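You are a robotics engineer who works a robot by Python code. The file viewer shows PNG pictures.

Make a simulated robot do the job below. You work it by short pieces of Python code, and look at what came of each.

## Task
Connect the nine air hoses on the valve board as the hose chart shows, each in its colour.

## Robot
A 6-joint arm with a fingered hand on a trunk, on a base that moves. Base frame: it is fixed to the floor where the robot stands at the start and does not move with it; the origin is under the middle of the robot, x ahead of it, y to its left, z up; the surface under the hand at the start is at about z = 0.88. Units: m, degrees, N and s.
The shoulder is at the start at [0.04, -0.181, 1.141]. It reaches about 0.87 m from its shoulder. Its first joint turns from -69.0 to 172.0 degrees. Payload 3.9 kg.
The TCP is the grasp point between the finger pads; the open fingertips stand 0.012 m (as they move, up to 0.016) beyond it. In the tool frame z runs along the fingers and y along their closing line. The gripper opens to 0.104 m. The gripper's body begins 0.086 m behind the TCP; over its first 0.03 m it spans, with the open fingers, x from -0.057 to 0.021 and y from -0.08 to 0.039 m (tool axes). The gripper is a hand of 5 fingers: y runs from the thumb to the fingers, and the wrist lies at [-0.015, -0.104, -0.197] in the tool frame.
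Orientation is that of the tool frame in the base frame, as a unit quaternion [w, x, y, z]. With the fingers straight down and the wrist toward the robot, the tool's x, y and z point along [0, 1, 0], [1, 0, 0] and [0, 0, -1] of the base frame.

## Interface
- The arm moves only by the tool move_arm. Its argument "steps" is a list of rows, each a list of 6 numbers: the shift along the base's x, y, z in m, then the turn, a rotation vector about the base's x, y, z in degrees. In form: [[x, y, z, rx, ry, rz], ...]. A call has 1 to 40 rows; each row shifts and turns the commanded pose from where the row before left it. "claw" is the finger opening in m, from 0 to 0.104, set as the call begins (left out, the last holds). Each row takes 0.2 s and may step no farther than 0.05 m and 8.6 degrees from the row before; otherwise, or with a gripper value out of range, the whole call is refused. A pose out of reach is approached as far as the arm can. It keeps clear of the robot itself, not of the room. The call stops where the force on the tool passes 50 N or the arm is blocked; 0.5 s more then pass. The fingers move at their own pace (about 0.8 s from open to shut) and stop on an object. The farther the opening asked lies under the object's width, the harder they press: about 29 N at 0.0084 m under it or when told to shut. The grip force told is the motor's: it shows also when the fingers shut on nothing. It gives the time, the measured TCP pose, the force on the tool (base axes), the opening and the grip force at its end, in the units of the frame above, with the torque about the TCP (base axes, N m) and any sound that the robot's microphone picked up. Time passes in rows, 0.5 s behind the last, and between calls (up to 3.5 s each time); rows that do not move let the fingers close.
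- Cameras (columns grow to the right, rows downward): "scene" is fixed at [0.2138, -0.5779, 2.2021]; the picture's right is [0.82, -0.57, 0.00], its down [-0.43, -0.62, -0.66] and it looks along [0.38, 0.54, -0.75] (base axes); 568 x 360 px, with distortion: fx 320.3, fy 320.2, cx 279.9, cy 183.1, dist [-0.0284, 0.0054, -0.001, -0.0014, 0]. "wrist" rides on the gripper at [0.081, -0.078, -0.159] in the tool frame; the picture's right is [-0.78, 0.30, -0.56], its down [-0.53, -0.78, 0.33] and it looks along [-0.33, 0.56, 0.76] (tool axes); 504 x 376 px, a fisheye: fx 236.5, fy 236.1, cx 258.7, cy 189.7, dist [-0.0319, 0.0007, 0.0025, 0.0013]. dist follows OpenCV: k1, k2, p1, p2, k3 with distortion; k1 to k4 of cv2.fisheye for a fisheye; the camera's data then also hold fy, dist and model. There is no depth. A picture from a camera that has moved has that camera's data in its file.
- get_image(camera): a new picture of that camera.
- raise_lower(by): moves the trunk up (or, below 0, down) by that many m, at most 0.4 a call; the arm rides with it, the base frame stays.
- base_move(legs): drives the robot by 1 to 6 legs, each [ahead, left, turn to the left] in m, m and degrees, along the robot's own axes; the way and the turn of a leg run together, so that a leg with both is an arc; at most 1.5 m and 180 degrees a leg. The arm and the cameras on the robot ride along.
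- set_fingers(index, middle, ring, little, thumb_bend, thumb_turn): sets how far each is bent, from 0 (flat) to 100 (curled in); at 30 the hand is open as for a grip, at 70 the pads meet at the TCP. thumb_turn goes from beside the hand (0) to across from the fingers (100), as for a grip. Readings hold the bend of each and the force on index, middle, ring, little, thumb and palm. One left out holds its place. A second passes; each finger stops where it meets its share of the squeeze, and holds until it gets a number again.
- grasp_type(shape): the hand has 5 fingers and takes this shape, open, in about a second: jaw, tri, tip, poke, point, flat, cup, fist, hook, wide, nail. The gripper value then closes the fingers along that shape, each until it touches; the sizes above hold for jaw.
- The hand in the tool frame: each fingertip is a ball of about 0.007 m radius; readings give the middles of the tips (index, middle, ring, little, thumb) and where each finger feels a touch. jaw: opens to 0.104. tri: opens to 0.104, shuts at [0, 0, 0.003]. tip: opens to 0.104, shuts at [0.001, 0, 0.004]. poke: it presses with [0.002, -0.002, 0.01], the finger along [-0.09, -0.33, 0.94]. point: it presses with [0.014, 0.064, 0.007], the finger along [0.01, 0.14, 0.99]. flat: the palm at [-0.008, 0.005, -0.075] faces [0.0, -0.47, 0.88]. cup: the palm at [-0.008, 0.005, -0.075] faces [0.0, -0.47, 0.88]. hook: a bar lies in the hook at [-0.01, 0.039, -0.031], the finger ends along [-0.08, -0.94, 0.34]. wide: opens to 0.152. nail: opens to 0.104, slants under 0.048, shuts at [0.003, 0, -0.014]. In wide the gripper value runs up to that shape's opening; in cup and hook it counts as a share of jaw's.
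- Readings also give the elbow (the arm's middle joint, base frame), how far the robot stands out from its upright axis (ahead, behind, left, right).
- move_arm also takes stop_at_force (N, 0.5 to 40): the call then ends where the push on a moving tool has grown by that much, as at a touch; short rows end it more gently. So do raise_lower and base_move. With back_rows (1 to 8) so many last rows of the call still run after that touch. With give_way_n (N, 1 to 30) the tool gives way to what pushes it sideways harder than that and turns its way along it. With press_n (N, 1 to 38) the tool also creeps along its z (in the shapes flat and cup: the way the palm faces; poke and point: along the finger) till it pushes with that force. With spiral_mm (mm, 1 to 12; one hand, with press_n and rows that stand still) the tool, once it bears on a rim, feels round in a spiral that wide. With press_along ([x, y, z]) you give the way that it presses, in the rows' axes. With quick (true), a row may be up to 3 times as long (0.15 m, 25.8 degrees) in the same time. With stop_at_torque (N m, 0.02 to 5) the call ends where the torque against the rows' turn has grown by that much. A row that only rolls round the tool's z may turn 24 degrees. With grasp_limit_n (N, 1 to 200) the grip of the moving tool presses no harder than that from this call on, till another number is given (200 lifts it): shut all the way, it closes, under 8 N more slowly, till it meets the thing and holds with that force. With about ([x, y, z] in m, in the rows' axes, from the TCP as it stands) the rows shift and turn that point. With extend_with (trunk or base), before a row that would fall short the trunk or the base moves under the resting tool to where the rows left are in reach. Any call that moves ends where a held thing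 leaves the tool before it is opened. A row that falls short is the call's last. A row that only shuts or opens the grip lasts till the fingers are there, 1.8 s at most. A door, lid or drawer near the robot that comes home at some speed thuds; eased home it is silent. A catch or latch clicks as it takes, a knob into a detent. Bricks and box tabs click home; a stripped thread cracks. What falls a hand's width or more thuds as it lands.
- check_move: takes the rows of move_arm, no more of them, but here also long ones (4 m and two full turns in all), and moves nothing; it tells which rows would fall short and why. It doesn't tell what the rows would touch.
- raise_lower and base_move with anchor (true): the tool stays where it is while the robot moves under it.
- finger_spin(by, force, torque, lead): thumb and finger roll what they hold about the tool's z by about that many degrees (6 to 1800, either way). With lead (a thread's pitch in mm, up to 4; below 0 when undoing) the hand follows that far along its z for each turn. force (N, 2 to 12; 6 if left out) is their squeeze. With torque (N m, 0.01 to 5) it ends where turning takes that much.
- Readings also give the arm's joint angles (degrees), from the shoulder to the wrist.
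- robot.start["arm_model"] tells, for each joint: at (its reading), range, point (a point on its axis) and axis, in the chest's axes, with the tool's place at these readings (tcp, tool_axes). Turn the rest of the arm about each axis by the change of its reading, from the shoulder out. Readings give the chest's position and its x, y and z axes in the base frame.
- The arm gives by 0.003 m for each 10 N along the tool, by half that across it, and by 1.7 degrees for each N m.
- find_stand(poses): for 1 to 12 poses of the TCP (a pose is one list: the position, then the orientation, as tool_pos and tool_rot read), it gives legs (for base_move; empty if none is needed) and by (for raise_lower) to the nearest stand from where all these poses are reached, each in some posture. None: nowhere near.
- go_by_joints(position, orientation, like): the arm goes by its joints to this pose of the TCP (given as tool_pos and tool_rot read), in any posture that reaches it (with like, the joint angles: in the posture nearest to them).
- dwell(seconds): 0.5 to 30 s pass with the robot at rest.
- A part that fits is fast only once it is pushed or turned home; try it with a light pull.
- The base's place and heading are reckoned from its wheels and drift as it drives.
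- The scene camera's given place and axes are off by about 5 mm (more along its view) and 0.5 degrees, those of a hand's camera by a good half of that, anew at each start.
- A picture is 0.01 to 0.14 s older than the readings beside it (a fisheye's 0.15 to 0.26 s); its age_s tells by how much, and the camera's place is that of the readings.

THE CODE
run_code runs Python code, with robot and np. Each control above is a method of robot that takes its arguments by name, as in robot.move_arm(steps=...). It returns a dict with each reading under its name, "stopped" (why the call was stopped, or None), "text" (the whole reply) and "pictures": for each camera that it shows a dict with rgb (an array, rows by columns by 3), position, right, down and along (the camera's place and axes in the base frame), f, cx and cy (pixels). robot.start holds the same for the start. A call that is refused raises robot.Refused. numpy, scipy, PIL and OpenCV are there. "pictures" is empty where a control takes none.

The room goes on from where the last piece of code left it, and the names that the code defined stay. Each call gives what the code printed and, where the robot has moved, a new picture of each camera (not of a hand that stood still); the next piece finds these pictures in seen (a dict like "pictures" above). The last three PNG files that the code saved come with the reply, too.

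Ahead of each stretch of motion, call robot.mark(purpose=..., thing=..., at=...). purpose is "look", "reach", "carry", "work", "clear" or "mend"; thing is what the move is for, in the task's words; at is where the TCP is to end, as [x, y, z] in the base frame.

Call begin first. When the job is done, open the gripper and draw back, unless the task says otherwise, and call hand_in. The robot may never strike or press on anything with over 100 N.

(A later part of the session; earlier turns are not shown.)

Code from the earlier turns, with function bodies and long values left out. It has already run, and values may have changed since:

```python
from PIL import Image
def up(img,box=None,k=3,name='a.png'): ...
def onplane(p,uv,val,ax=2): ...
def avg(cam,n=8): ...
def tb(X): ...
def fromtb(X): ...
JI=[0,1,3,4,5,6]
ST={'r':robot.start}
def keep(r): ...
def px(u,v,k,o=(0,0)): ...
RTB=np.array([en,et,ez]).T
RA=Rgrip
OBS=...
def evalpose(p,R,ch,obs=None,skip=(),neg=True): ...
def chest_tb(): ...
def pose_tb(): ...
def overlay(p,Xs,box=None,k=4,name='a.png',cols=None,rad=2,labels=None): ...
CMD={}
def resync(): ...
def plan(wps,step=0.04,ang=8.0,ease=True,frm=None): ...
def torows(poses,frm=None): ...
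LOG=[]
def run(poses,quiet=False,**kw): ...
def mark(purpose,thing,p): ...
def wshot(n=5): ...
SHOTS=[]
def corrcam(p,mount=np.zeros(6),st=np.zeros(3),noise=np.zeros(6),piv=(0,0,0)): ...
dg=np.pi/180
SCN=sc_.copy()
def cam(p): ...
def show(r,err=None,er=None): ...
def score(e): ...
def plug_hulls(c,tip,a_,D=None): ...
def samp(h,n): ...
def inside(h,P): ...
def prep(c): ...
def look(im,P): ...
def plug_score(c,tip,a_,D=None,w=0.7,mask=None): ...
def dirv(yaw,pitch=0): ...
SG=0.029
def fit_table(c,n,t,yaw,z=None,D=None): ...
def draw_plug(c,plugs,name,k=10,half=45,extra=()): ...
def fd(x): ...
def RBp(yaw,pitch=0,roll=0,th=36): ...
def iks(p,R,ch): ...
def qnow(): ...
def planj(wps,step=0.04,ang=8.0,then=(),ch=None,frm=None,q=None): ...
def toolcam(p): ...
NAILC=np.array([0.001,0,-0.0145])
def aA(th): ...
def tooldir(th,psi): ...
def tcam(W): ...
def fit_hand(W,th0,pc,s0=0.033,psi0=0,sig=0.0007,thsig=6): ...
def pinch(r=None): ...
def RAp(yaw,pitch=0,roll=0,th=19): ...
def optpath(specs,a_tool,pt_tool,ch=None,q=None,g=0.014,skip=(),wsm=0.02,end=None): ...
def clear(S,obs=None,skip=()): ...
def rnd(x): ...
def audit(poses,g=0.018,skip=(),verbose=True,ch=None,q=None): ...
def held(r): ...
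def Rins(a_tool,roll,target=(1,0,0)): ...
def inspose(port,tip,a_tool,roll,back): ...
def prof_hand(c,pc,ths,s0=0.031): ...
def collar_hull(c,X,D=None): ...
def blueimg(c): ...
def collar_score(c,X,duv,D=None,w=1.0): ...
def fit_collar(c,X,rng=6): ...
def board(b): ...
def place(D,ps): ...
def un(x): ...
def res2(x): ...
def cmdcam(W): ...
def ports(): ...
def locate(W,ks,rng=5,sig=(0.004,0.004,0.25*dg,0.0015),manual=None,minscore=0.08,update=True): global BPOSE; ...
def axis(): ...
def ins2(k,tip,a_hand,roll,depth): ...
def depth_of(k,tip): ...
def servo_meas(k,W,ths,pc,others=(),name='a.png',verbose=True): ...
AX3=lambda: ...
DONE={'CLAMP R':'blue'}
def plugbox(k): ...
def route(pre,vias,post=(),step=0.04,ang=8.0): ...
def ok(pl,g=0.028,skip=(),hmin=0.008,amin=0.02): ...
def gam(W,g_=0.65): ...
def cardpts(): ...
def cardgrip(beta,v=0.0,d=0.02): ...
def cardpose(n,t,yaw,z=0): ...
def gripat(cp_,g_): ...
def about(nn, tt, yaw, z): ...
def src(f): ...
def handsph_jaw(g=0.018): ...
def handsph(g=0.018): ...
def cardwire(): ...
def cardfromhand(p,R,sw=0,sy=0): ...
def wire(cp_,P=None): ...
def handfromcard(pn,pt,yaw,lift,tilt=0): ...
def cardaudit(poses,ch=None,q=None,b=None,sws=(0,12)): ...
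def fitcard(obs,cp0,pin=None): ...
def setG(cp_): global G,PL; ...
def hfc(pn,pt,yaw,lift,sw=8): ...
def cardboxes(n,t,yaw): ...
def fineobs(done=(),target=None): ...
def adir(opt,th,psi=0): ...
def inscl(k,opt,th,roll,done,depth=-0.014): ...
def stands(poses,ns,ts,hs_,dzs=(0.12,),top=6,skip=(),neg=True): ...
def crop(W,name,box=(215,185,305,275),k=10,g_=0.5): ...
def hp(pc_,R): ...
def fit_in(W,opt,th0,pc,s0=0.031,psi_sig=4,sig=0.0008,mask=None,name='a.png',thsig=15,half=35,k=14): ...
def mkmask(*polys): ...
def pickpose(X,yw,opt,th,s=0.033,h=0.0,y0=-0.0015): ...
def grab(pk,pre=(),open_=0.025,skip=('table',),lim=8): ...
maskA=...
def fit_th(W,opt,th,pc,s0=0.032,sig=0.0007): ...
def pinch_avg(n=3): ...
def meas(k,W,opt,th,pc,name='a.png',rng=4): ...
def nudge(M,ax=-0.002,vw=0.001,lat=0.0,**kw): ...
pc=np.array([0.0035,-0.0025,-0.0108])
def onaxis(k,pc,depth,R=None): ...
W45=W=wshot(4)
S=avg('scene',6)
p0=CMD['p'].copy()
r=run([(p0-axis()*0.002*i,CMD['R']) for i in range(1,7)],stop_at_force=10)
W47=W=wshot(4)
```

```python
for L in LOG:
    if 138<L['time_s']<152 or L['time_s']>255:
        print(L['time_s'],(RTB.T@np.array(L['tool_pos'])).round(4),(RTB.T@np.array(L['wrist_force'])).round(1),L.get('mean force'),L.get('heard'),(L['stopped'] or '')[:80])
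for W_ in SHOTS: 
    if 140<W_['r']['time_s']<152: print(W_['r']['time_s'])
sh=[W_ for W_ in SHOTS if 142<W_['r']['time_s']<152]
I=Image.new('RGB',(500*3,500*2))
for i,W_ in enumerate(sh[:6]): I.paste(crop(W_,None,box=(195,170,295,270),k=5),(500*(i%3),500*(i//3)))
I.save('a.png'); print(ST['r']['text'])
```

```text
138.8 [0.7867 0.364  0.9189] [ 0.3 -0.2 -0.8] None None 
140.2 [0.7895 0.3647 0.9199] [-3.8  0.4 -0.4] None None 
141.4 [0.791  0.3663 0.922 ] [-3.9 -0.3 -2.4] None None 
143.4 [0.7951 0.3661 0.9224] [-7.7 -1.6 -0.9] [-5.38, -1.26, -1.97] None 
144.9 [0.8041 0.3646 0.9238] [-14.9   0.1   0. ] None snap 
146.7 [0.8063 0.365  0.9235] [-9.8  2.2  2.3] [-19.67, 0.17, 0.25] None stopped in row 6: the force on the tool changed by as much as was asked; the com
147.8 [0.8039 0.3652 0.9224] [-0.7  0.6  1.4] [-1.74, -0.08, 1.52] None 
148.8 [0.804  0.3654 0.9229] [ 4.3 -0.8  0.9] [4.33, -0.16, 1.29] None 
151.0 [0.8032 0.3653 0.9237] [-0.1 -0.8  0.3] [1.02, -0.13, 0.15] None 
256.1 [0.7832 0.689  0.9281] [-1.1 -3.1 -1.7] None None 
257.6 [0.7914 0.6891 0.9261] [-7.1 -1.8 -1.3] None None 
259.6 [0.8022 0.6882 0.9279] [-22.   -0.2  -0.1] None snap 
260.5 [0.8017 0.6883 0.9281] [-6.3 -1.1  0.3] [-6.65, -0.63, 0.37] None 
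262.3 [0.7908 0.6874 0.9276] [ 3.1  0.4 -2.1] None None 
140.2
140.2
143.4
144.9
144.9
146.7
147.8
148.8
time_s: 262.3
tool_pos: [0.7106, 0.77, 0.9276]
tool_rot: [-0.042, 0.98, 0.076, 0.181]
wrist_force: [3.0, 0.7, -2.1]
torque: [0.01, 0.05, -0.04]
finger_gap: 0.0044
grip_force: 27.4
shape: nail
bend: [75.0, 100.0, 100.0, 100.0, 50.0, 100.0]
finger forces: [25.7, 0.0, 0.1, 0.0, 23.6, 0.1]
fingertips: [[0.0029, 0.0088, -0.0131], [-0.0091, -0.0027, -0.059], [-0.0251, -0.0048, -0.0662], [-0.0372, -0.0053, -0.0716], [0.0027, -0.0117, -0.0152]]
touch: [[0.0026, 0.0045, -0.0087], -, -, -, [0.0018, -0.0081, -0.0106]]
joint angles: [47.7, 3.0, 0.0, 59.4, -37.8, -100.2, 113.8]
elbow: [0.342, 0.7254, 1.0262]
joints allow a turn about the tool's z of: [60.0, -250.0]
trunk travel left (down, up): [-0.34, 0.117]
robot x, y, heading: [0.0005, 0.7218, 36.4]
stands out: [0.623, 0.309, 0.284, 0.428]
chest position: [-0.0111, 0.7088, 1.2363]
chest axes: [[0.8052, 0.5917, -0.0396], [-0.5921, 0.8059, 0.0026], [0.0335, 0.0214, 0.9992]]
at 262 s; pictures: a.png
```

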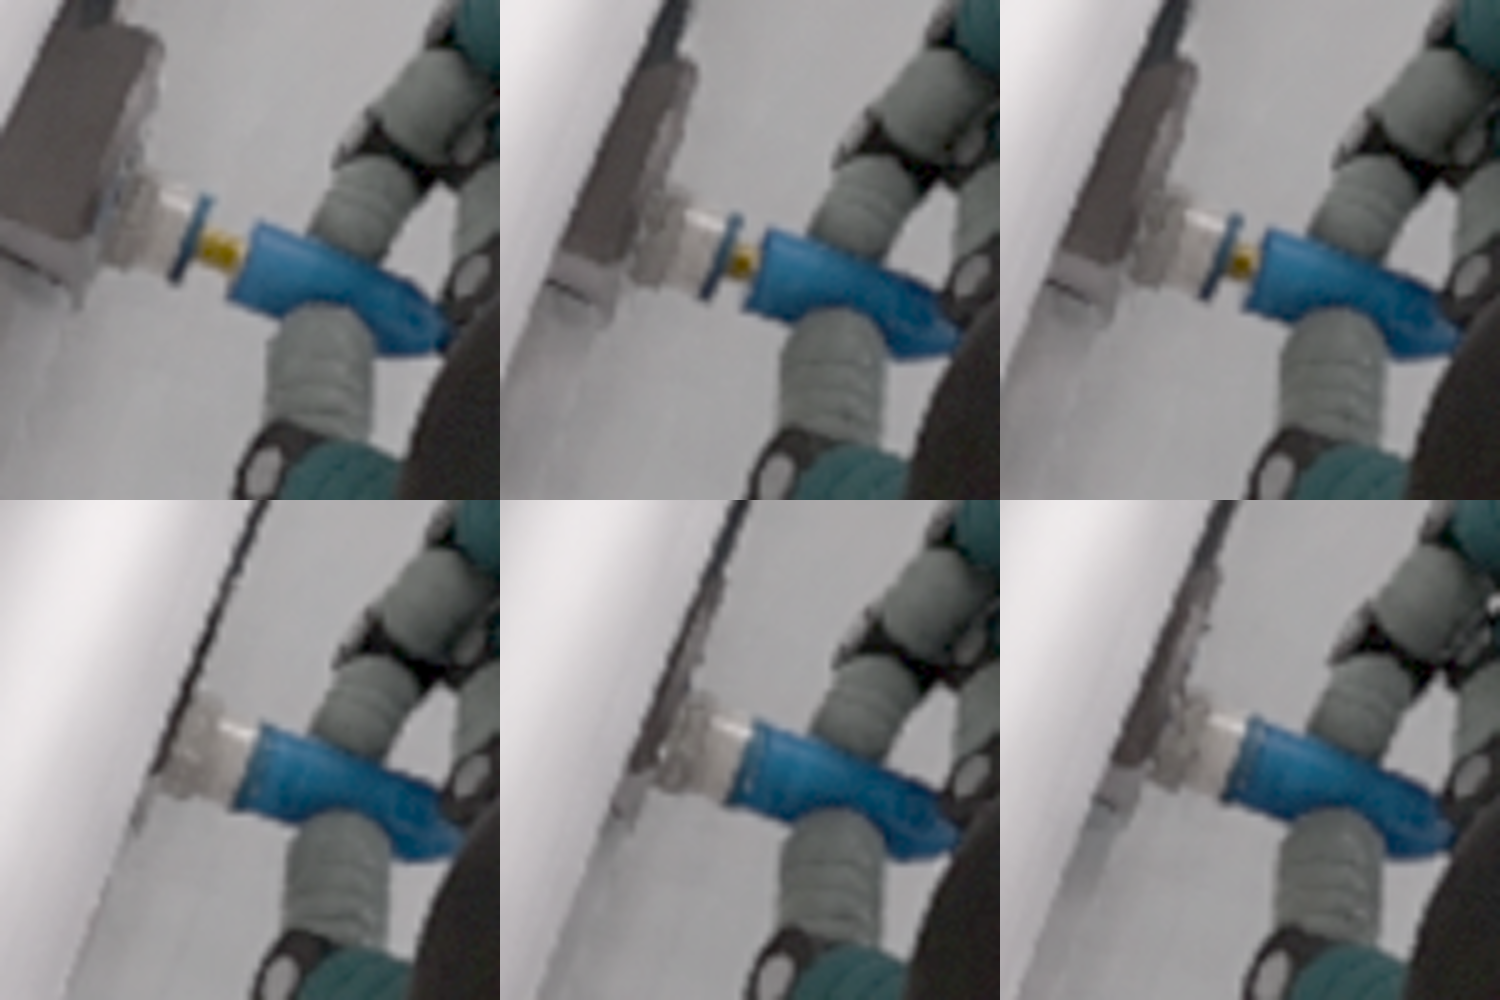

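```python
print([L['stopped'] for L in LOG if abs(L['time_s']-146.7)<0.05])
def runc(poses,hold=0,quiet=False,**kw):
    """like run, but the commanded pose is kept under load"""
    r=keep(robot.move_arm(steps=torows(poses)+[[0.]*6]*hold,**kw)); LOG.append(r)
    if r['stopped']: resync()
    elif poses: CMD['p'],CMD['R']=np.array(poses[-1][0]),poses[-1][1]
    if not quiet: show(r,pose_tb()[0]-CMD['p'],np.zeros(3))
    return r
p0=CMD['p'].copy()
r=runc([(p0+axis()*0.0025*i,CMD['R']) for i in range(1,9)],hold=2); 
W48=W=wshot(4); crop(W,'a.png',box=(195,170,295,270),k=9)
```

```text
["stopped in row 6: the force on the tool changed by as much as was asked; the commanded pose now lies on the row's line, as far along as the tool got"]
t 264.4 stop: None | tcp [0.8026 0.688  0.9266] err mm [-7.4 -0.1 -1.4] [0. 0. 0.] | F [-20.1  -0.5   0.7] gap 0.0041 grip 27.8 ff [29.2, 0.1, 0.1, 0.1, 28.6, 0.1]
    {'mean force': [-18.01, -3.41, 0.51], 'touch': [[0.0012, 0.0057, -0.0096], None, None, None, [-0.0025, -0.006, -0.011]]}
at 264 s; pictures: scene, wrist, a.png
```

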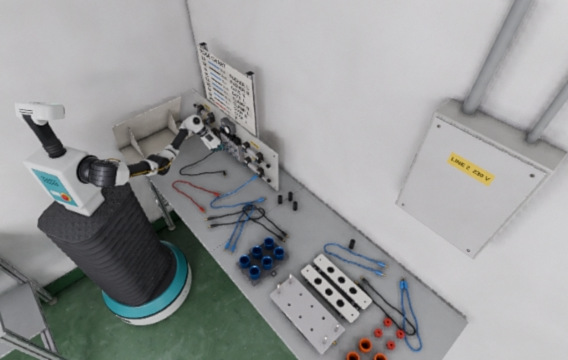

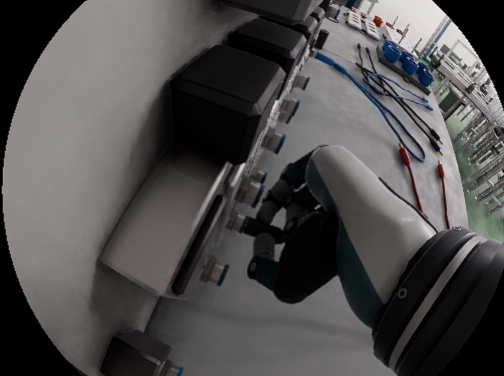

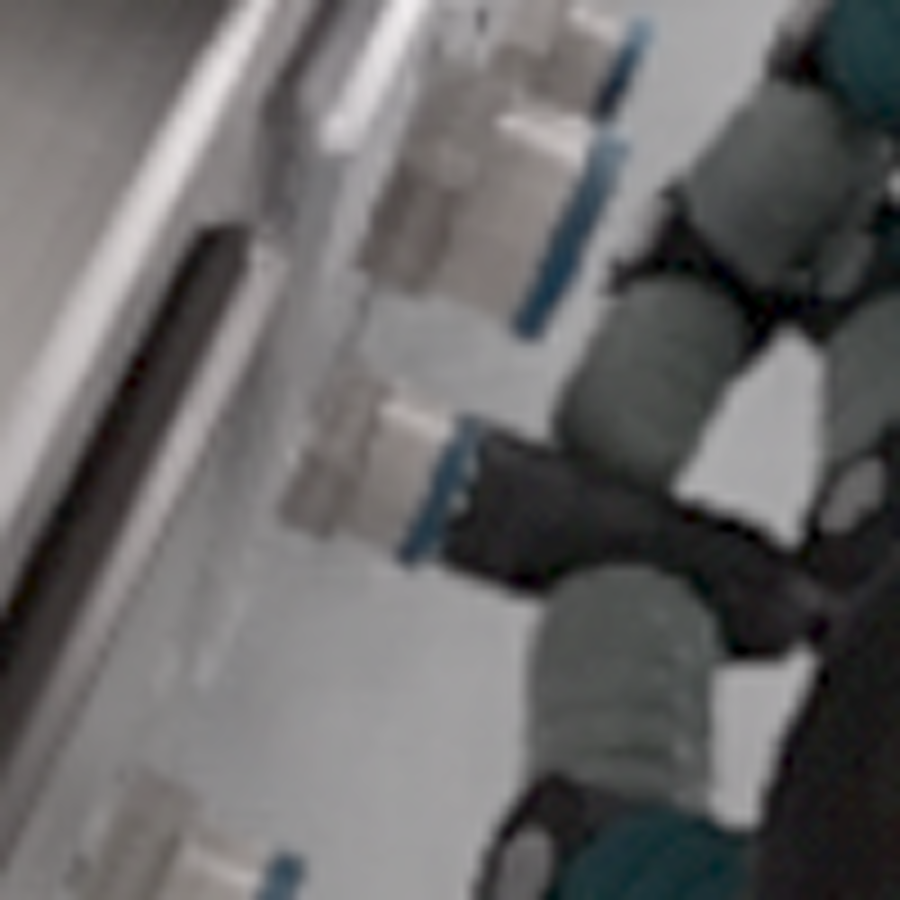

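```python
p0=CMD['p'].copy()
r=runc([(p0+axis()*0.0012*i,CMD['R']) for i in range(1,4)],hold=2); 
W49=W=wshot(6)
I=Image.new('RGB',(1500,500))
for i,W_ in enumerate((W45,W48,W49)): I.paste(crop(W_,None,box=(225,200,275,250),k=10),(500*i,0))
I.save('a.png')
```

```text
t 265.5 stop: None | tcp [0.8048 0.6889 0.9267] err mm [-8.9  0.7 -1.3] [0. 0. 0.] | F [-24.1   0.7  -0.3] gap 0.0041 grip 28.1 ff [29.1, 0.1, 0.1, 0.1, 31.2, 0.0]
    {'mean force': [-23.48, -2.12, -0.3], 'touch': [[0.0002, 0.005, -0.0092], None, None, None, [-0.0055, -0.0061, -0.0118]]}
at 266 s; pictures: scene, wrist, a.png
```

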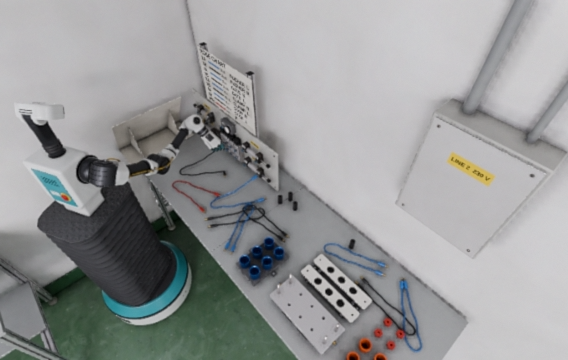

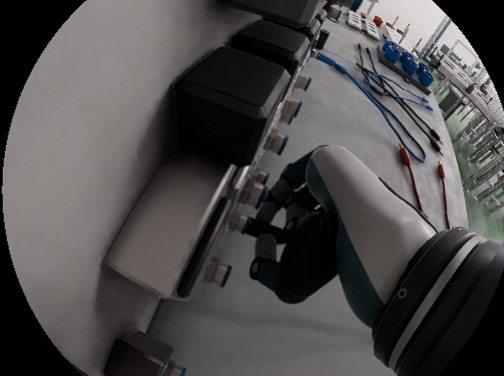

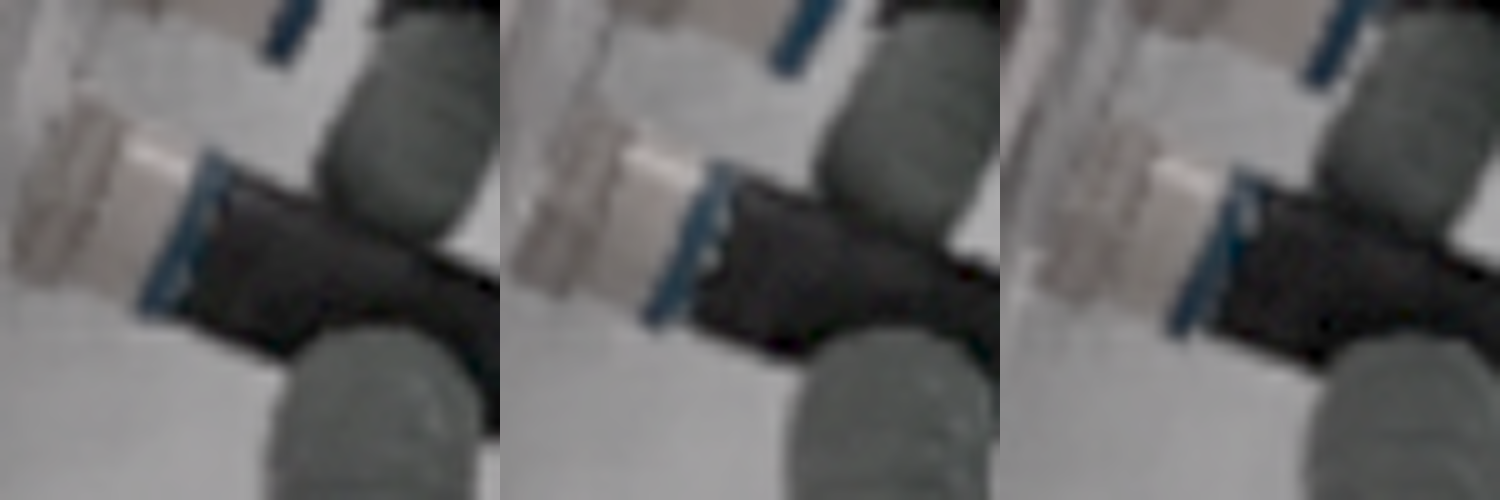

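```python
p0=CMD['p'].copy()
mark('clear','black plug in port 1B',p0+[-0.03,0,0.05])
r=runc([(p0-axis()*0.004*i,CMD['R']) for i in range(1,4)],hold=1)
r=runc([],hold=1,claw=0.026)
W50=W=wshot(6)
I=Image.new('RGB',(1500,500))
for i,W_ in enumerate((W45,W49,W50)): I.paste(crop(W_,None,box=(222,198,272,248),k=10),(500*i,0))
I.save('a.png')
```

```text
t 266.6 stop: None | tcp [0.8018 0.6875 0.9272] err mm [ 0.2 -0.6 -0.8] [0. 0. 0.] | F [ 0.6  0.2 -0.3] gap 0.0039 grip 27.7 ff [27.7, 0.0, 0.0, 0.0, 28.2, 0.0]
    {'touch': [[0.0012, 0.0046, -0.0088], None, None, None, [-0.0026, -0.007, -0.0106]]}
t 267.9 stop: None | tcp [0.8018 0.688  0.9275] err mm [ 0.2 -0.1 -0.5] [0. 0. 0.] | F [ 0.4 -0.7  1.1] gap 0.0276 grip 0.1 ff [0.0, 0.1, 0.0, 0.0, 0.0, 0.0]
    {'mean force': [0.78, 0.47, 0.4]}
at 268 s; pictures: scene, wrist, a.png
```

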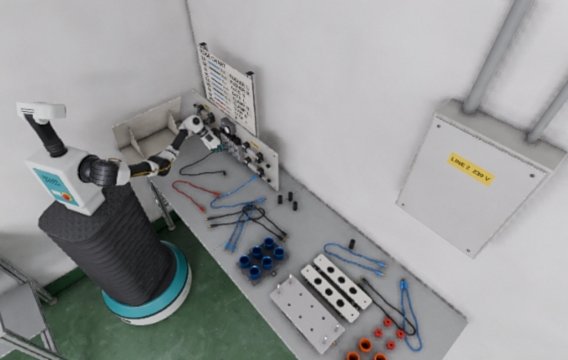

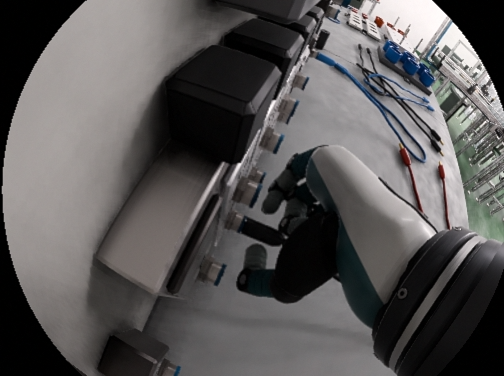

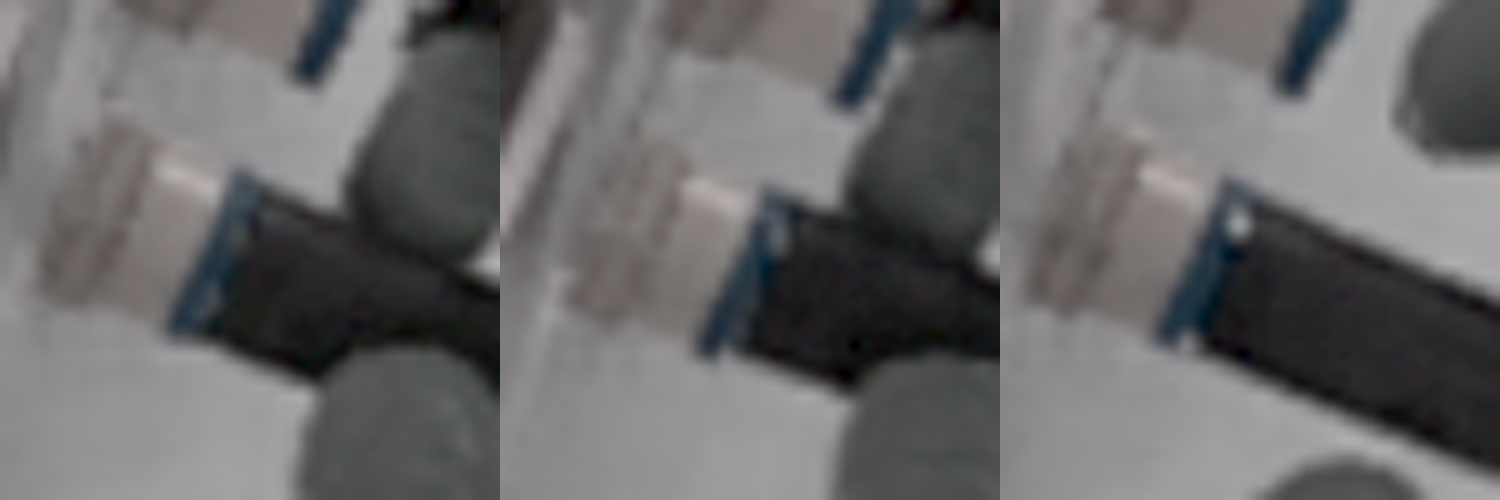

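```python
print(DONE)
DONEK=['CLAMP R','1B']
def setobs(target=None):
    for k in [k for k in OBS if k.split(' ')[0] in('fit','plug','hose','cap','tube')]: del OBS[k]
    O=fineobs(DONEK,target); OBS.clear(); OBS.update(O)
setobs()
for th in (15,20,25,30):
    print(th,' '.join('%4d'%(inscl('PUSHER R','B',th,ro,DONEK,-0.016)[0]*1000) for ro in range(-60,61,10)))
S=avg('scene',6); cs=corrcam(S,SCN)
a_=tb(onplane(cs,px(517,432,7,(150,110)),0.888))[0]; b_=tb(onplane(cs,px(526,470,7,(150,110)),0.888))[0]; print(a_,b_,np.degrees(np.arctan2(*(b_-a_)[[1,0]])))
X2=a_+(b_-a_)*0.35; yw2=np.degrees(np.arctan2(*(b_-a_)[[1,0]]))
pb=pickpose(X2,yw2,'B',20); e=evalpose(*pb,chest_tb()); print(score(e),e[0][JI].round())
for ro in (-30,-15,0,15,30):
    e=evalpose(*ins2('PUSHER R',NAILC,adir('B',22),ro,-0.016),chest_tb()); print(ro,score(e),e and e[0][JI].round())
```

```text
{'CLAMP R': 'blue'}
15   -8   -8   -8   -8   -7   -7   -7   -7   -7   -3   -2   -1    0
20   -4   -4   -4   -3   -3   -3   -3   -3   -3   -1    0    0    3
25    0    0    0    0    0    0    0    0    0    2    2    4    6
30    4    4    4    5    4    5    5    4    4    6    6    7    9
[0.72246687 0.55386051 0.888     ] [0.70413651 0.51454161 0.888     ] -114.99480633841536
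18 [ 24.  20.  86. -21. -96.  38.]
-30 13 [  50.   55.   64.   47. -101.  -95.]
-15 16 [ 52.  59.  56.  62. -99. -96.]
0 -15 [  93.   55.    4.   41.  -93. -120.]
15 -99 None
30 -99 None
at 268 s; pictures: none, as the robot has not moved
```

```python
def hover(X,yw,opt,th,h=0.055):
    p,R=pickpose(X,yw,opt,th,h=h)
    return (p+(dirv(yw)*0.025 if opt=='B' else -dirv(yw)*0.008),R)
hv=hover(X2,yw2,'B',21)
out=(CMD['p']-CMD['R'][:,2]*0.022-axis()*0.012,CMD['R'])
pl=route([out],[(np.array([0.745,0.65,0.975]),RA(30,5,0)),hv])
if ok(pl,0.026,skip=('plug 1B',),hmin=0.002):
    mark('reach','black hose, second plug',pb[0])
    r=run(pl,hold=1); W=wshot(5); c=cmdcam(W); up(gam(W)['rgb'],k=2,name='a.png')
    X1,yw1,sc=fit_table(c,X2[0],X2[1],yw2); print(X1,yw1,sc); draw_plug(c,[(X1+dirv(yw1)*SG,dirv(yw1))],'b.png',half=40,k=10)
```

```text
rows 12 ikerr 0.000 jump 9 margin (6, 5, [42, 9, 82, -31, -109, 69]) arm (0.035, 'table', 2, 11) hand (0.014, 'hose 1B', 4, 0) end [24, 25, 95, -17, -105, 34]
t 270.7 stop: None | tcp [0.7063 0.5152 0.9291] err mm [ 0.4  0.3 -0.7] [0.3 0.1 0.3] | F [ 0.1 -0.  -0.4] gap 0.0266 grip 0.0 ff [0.0, 0.0, 0.0, 0.0, 0.1, 0.1]
[0.71613254 0.53803279 0.888     ] -113.92467426159726 4167.844645246728
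at 271 s; pictures: scene, wrist, a.png, b.png
```

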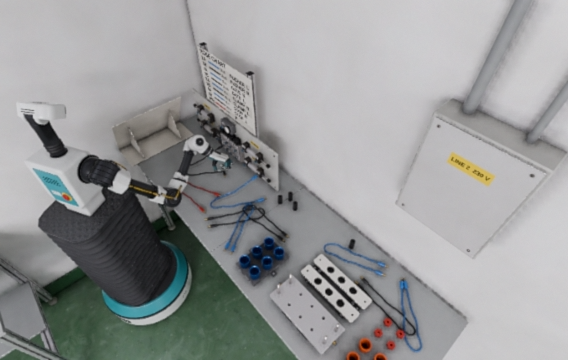

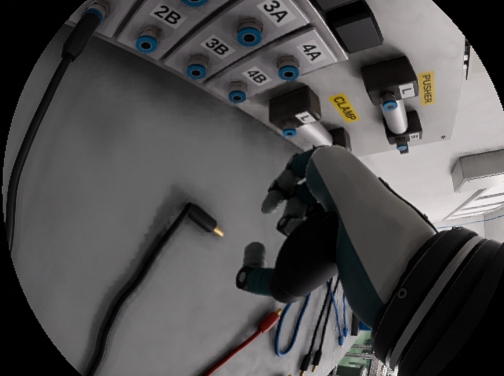

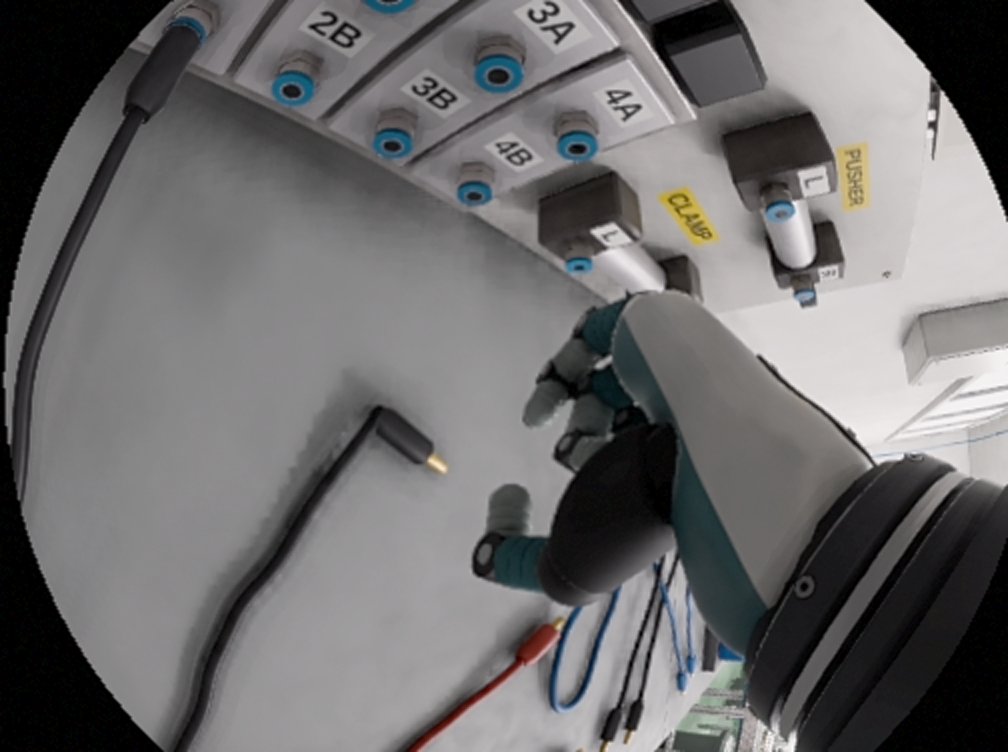

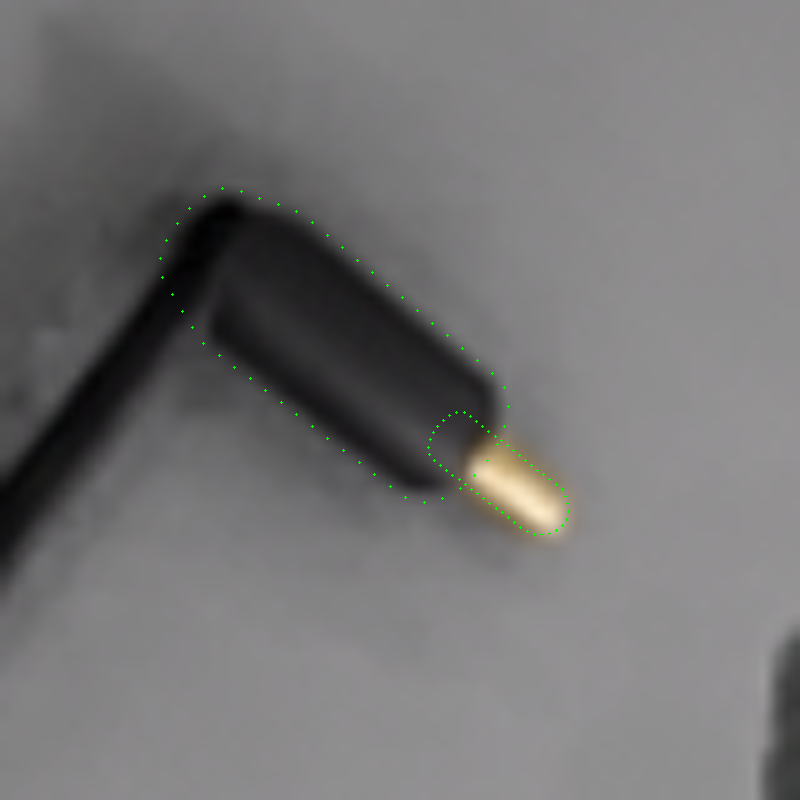

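```python
_=locate(W,['2B','3A','3B','4A','4B','CLAMP L','PUSHER L','PUSHER R'])
pb=pickpose(X1,yw1,'B',20,s=0.029)
r=grab(pb)
if r:
    mark('carry','black hose, second plug to PUSHER R',ins2('PUSHER R',NAILC,adir('B',20),-15,-0.035)[0])
    r=run(plan([(CMD['p']+[0,0,0.03],CMD['R'])],step=0.01,ease=False),hold=1,grasp_limit_n=14,claw=0); print(r['fingertips'])
    W51=W=wshot(5); tip,a_=fit_in(W,'B',20,pinch(),mask=maskA)
```

```text
board [ 8.0330e-01  6.4610e-01  2.8693e+00 -2.4000e-03] shift mm [-9.5 -1.3 -3.3] res px {'3A': 0.5, '4A': 0.4, '4B': 1.3, 'CLAMP L': 1.6, 'PUSHER L': 1.4, 'PUSHER R': 2.2}
rows 4 ikerr 0.000 jump 2 margin (12, 0, [25, 24, 93, -18, -103, 34]) arm (0.108, 'hose 1B', 7, 3) hand (0.044, 'fit 4B', 2, 2) end [23, 21, 88, -20, -97, 37]
t 273.3 stop: None | tcp [0.7141 0.5313 0.8748] err mm None None | F [0.5 0.7 3.9] gap 0.0264 grip 0.2 ff [3.7, 0.0, 0.0, 0.0, 0.0, 0.0]
    {'mean force': [0.16, 0.05, 1.16], 'touch': [[0.006, 0.0157, -0.0068], None, None, None, None]}
pinch z 0.8881
t 275.9 stop: None | tcp [0.7151 0.5309 0.8759] err mm [ 1.  -0.4  1.1] [0.1 0.2 0.1] | F [-0.8 -1.3  2.5] gap 0.0096 grip 8.0 ff [9.7, 0.1, 0.1, 0.0, 7.0, 0.0]
    {'mean force': [-0.38, -0.46, 2.57], 'touch': [[0.0042, 0.0055, -0.0114], None, None, None, [0.0014, -0.0105, -0.013]]}
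t 277.2 stop: None | tcp [0.7167 0.5298 0.9039] err mm [ 1.6 -1.2 -2. ] [ 0.   0.1 -0.1] | F [ 0.1 -0.6 -0.6] gap 0.0095 grip 6.2 ff [4.9, 0.1, 0.1, 0.0, 5.0, 0.0]
    {'touch': [[0.004, 0.0029, -0.014], None, None, None, [0.0022, -0.0098, -0.0146]]}
[[0.0037, 0.0081, -0.0144], [-0.0087, -0.002, -0.059], [-0.0247, -0.0035, -0.0647], [-0.037, -0.0056, -0.0708], [0.0032, -0.0163, -0.0149]]
  th 16.4 psi -6.2 off -0.9 -0.9 s 22.6 tip [-18.1  -6.8  -7.1] score 3672
  th 16.6 psi -5.7 off -0.9 -0.8 s 22.5 tip [-18.1  -6.4  -7. ] score 3662
  th 23.6 psi -0.2 off -0.3 -1.0 s 21.5 tip [-16.5  -4.5  -5.4] score 3182
at 277 s; pictures: scene, wrist, a.png
```

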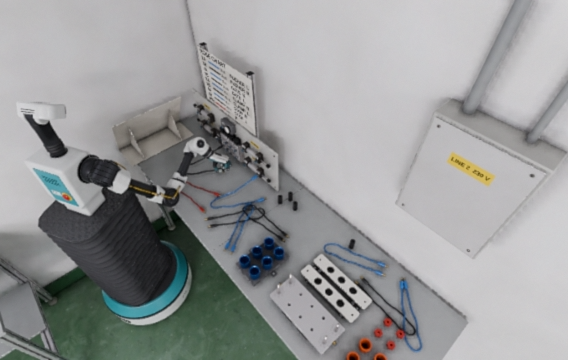

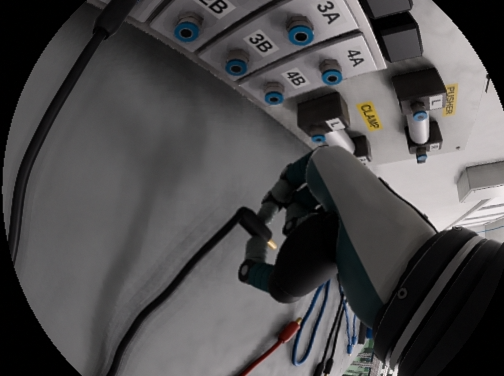

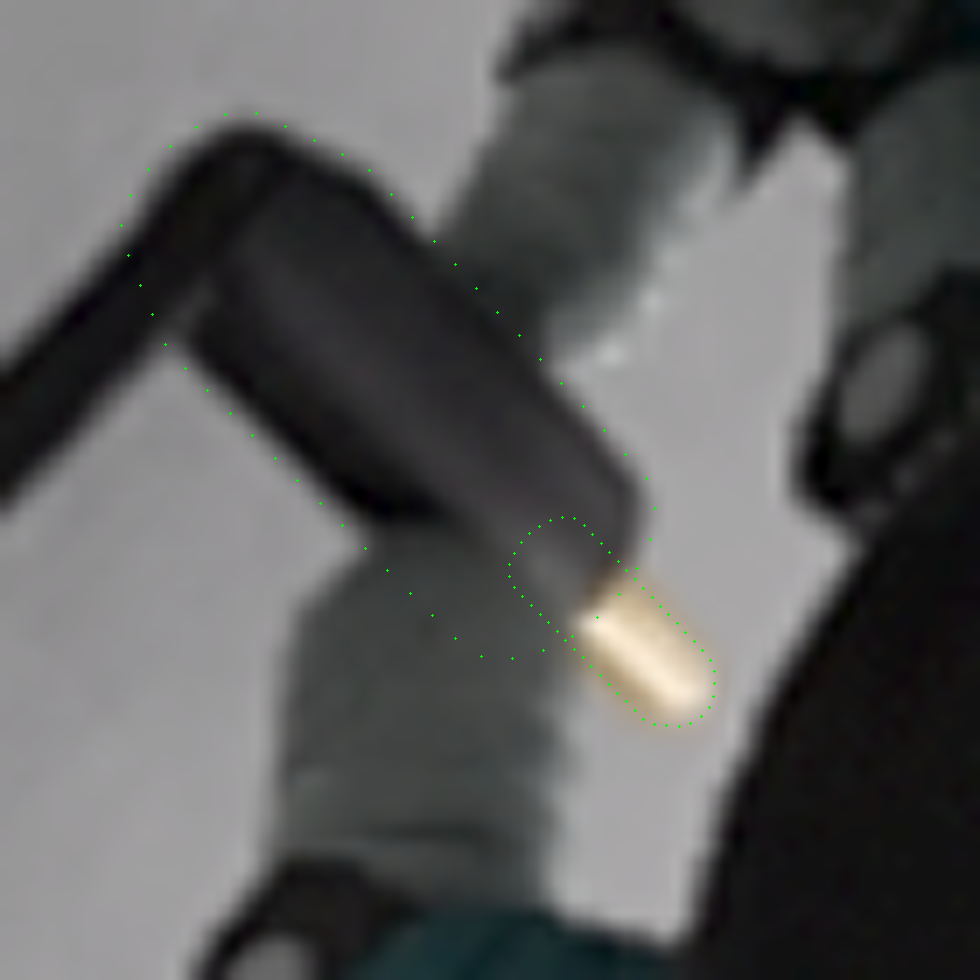

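```python
BPOSE=np.array([0.8128,0.6474,0.55*dg,0.0003])
Wh=SHOTS[-2]
for W_,nm in ((Wh,'a.png'),(W51,'b.png')):
    c=cmdcam(W_); c2=cam(W_); print('cam pos diff mm',((c['position']-c2['position'])*1e3).round(1),W_.get('age_s'))
    overlay(gam(c),[fromtb(list(ports().values()))],box=(70,0,480,200),k=3.5,name=nm)
```

```text
cam pos diff mm [0.7 0.2 1.2] 0.242
cam pos diff mm [ 0.3 -1.2 -0.1] 0.24
at 277 s; pictures: a.png, b.png
```

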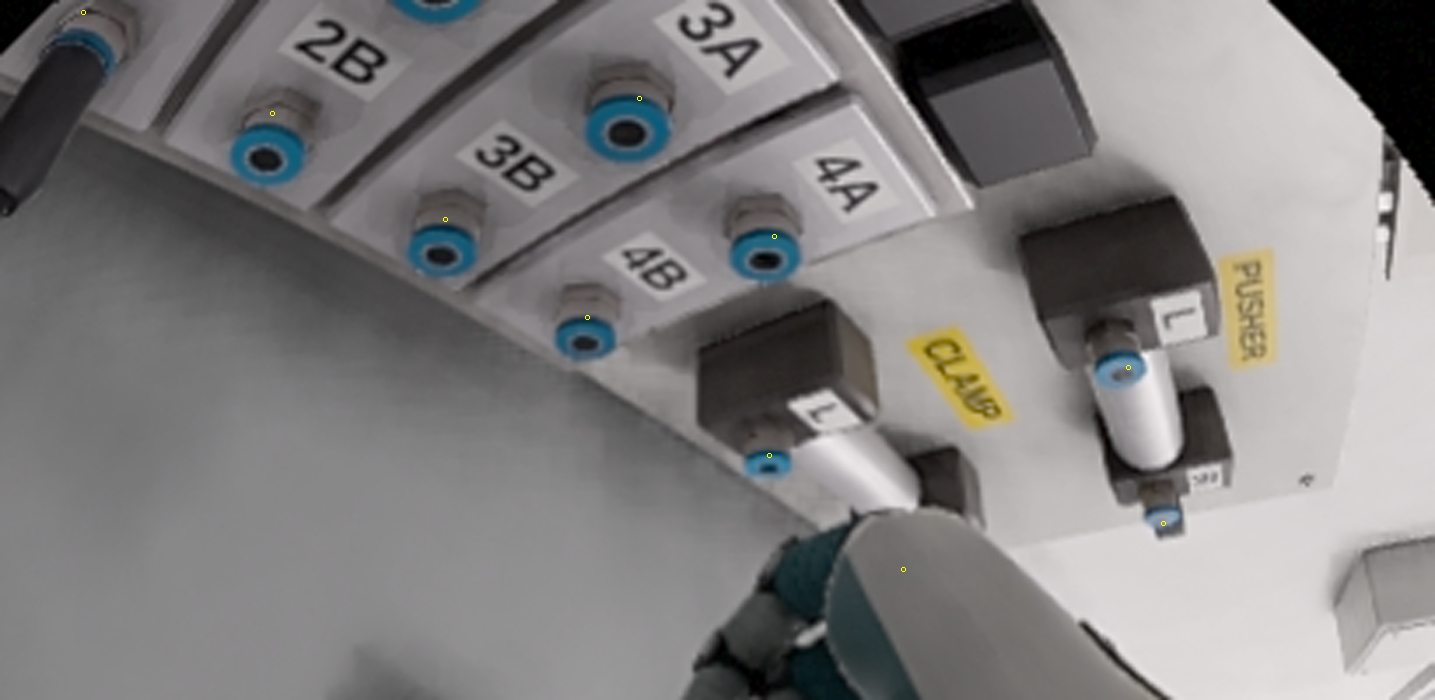

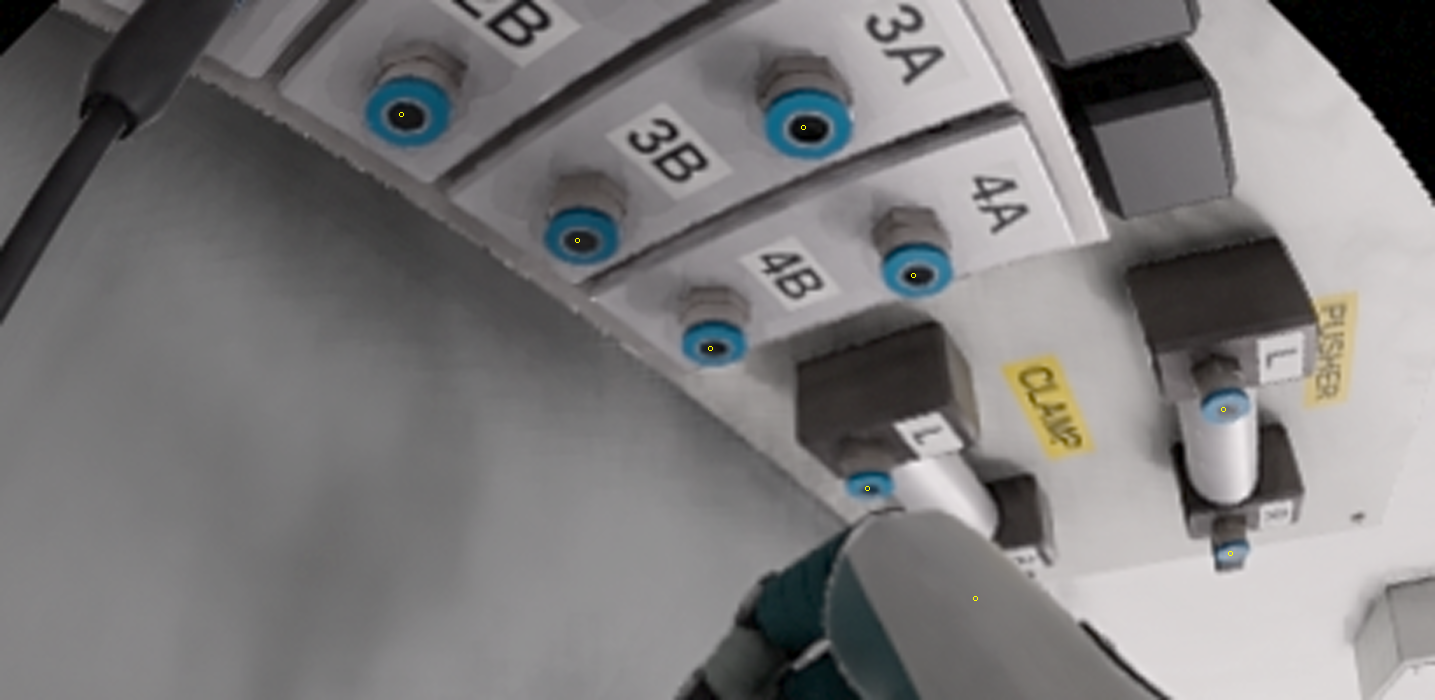

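```python
mark('mend','black hose plug gripped too near its pin',CMD['p']+[0,0,-0.03])
p0,R0=CMD['p'].copy(),CMD['R'].copy()
dz=(p0+R0@NAILC)[2]-0.8905
r=run(plan([(p0-[0,0,dz],R0)],step=0.012,ease=False),quiet=True)
r=run([],hold=1,claw=0.022,quiet=True)
r=run([(CMD['p']-dirv(yw1)*0.005,R0),(CMD['p']-dirv(yw1)*0.0095,R0)],hold=2)
W=wshot(4); c=cmdcam(W); X1b,yw1b,sc=fit_table(c,X1[0]+0.004,X1[1]+0.008,yw1); print(X1b,yw1b,sc); draw_plug(c,[(X1b+dirv(yw1b)*SG,dirv(yw1b))],'a.png',half=40,k=10)
pb=pickpose(X1b,yw1b,'B',20,s=0.029); print(((pb[0]-CMD['p'])*1e3).round(1))
```

```text
t 280.6 stop: None | tcp [0.7176 0.5387 0.8765] err mm [-1.3 -1.7  0.4] [ 0.   0.1 -0.1] | F [-1.3 -0.5 -0.6] gap 0.0221 grip 0.1 ff [0.0, 0.0, 0.0, 0.0, 0.1, 0.0]
    {'mean force': [-0.01, -0.28, 0.21]}
[0.71895952 0.54600326 0.888     ] -109.62871907638018 2056.5939010152415
[-0.1  0.1 -1.5]
at 281 s; pictures: scene, wrist, a.png
```

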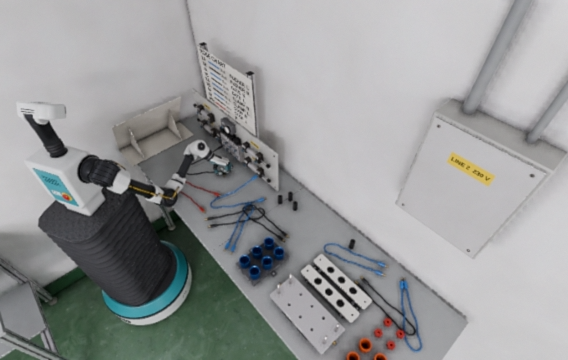

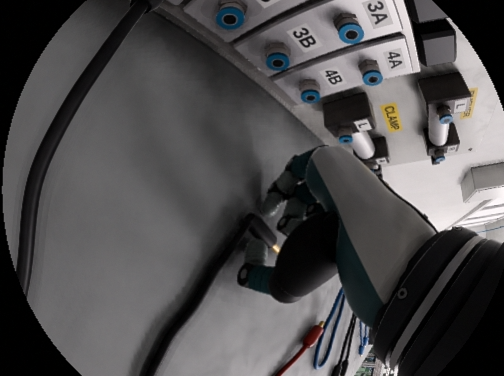

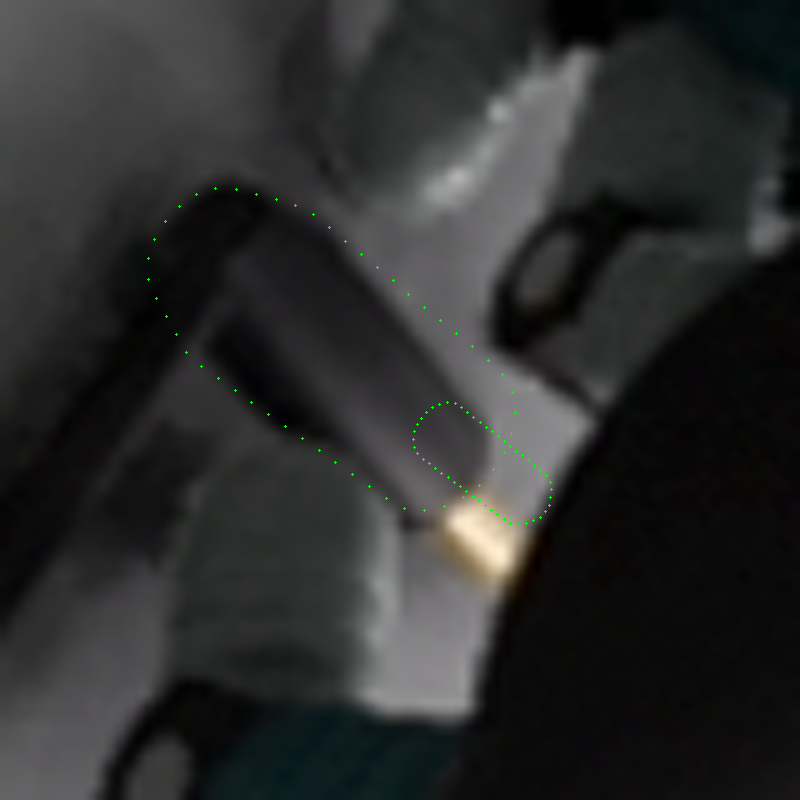

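```python
r=run([],hold=3,press_n=3,press_along=[0,0,-1])
r=run([],hold=4,claw=0,grasp_limit_n=8,press_n=3,press_along=[0,0,-1])
mark('carry','black hose, second plug to PUSHER R',ins2('PUSHER R',NAILC,adir('B',20),-15,-0.035)[0])
r=run(plan([(CMD['p']+[0,0,0.03],CMD['R'])],step=0.01,ease=False),hold=3,grasp_limit_n=14,claw=0); print(r['fingertips'])
W52=W=wshot(5); tip,a_=fit_in(W,'B',20,pinch(),mask=maskA)
_=locate(W,['2B','3A','3B','4A','4B','CLAMP L','PUSHER L','PUSHER R'])
```

```text
t 281.5 stop: None | tcp [0.7185 0.54   0.8755] err mm [-0.   0.1 -0.7] [ 0.1 -0.1  0.4] | F [ 0.8 -1.2  3.5] gap 0.0222 grip 0.0 ff [3.4, 0.0, 0.0, 0.0, 0.1, 0.1]
    {'mean force': [-0.21, -0.39, 2.14], 'touch': [[0.0062, 0.0136, -0.0078], None, None, None, None]}
t 283.4 stop: None | tcp [0.7185 0.5399 0.8758] err mm [-0.  -0.1  0.3] [0. 0. 0.] | F [ 0.7 -1.2  3.2] gap 0.0091 grip 8.3 ff [9.9, 0.0, 0.0, 0.0, 6.2, 0.0]
    {'mean force': [0.75, -0.78, 3.05], 'touch': [[0.0045, 0.0087, -0.0112], None, None, None, [0.0028, -0.0072, -0.0135]]}
t 284.9 stop: None | tcp [0.7201 0.5396 0.9035] err mm [ 1.6 -0.3 -2.3] [-0.1  0.1 -0. ] | F [ 0.5 -0.1  0.4] gap 0.0073 grip 7.0 ff [6.3, 0.1, 0.0, 0.0, 6.4, 0.1]
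    {'mean force': [-0.16, -0.14, 0.06], 'touch': [[0.0032, 0.0052, -0.013], None, None, None, [0.0031, -0.0084, -0.0154]]}
[[0.0031, 0.0095, -0.0133], [-0.0095, -0.0021, -0.0586], [-0.0255, -0.0044, -0.0661], [-0.0379, -0.0066, -0.0707], [0.0025, -0.0132, -0.0141]]
  th 18.7 psi -2.4 off -0.7 -0.9 s 30.3 tip [-25.3  -3.8  -3.8] score 3497
  th 18.7 psi -2.4 off -1.0 -0.6 s 30.6 tip [-25.5  -3.6  -3.5] score 3485
  th 18.7 psi -2.8 off -1.0 -0.5 s 30.7 tip [-25.5  -3.6  -3.4] score 3483
board [8.123e-01 6.465e-01 4.450e-01 8.000e-04] shift mm [-0.5 -0.9  0.5] res px {'2B': 0.1, '3A': 0.1, '3B': 0.1, '4A': 0.0, '4B': 0.1, 'CLAMP L': 0.1, 'PUSHER L': 0.3, 'PUSHER R': 0.2}
at 285 s; pictures: scene, wrist, a.png
```

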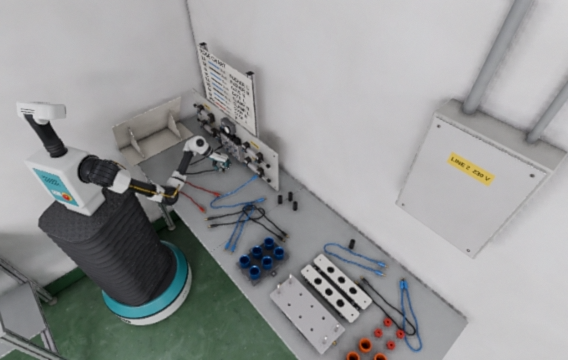

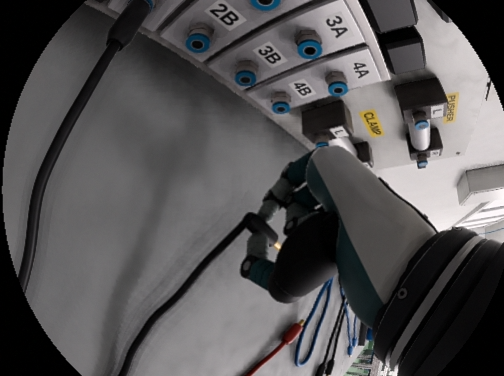

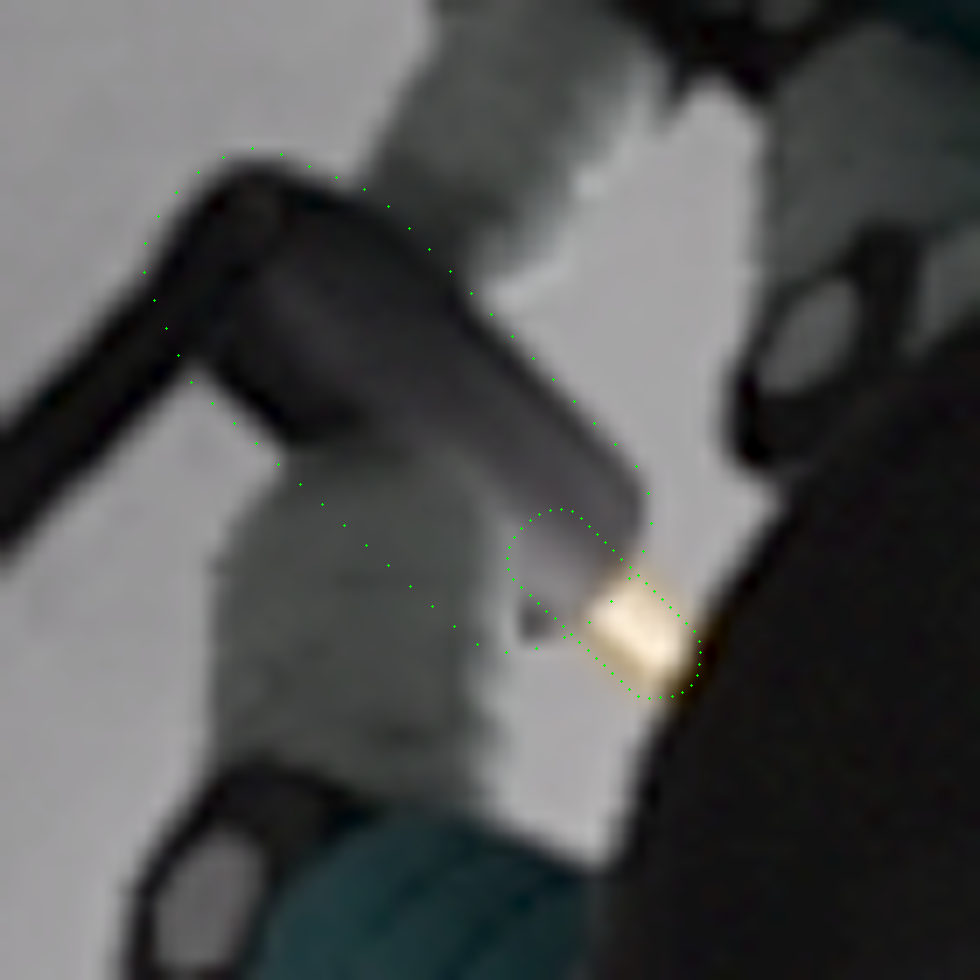

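```python
tipB,aB=tip,a_; PC=pinch(); setobs('PUSHER R')
pre=ins2('PUSHER R',tipB,adir('B',21,-2),-15,-0.012)
pre0=(pre[0]-axis()*0.02,pre[1])
pl=route([],[hp([0.715,0.50,0.97],RBp(-85,8,0,20)),hp([0.725,0.42,1.035],RBp(-35,8,-8,20)),pre0],[pre],step=0.03,ang=7)
if ok(pl,0.014,skip=('table',)):
    r=run(pl,hold=3); print(r['fingertips'])
    W53=W=wshot(6); up(gam(W)['rgb'],k=2,name='b.png'); tip,a_=fit_in(W,'B',20,pinch(),mask=maskA)
    S=avg('scene',4); up(gam(S)['rgb'],box=(150,110,310,240),k=6,name='c.png')
```

```text
Traceback (most recent call last):
  File "code161", line 4, in <module>
    pl=route([],[hp([0.715,0.50,0.97],RBp(-85,8,0,20)),hp([0.725,0.42,1.035],RBp(-35,8,-8,20)),pre0],[pre],step=0.03,ang=7)
  File "code90", line 8, in route
    c=iks(p,R,ch); assert c,'no ik'
                          ^
AssertionError: no ik
at 285 s; pictures: none, as the robot has not moved
```

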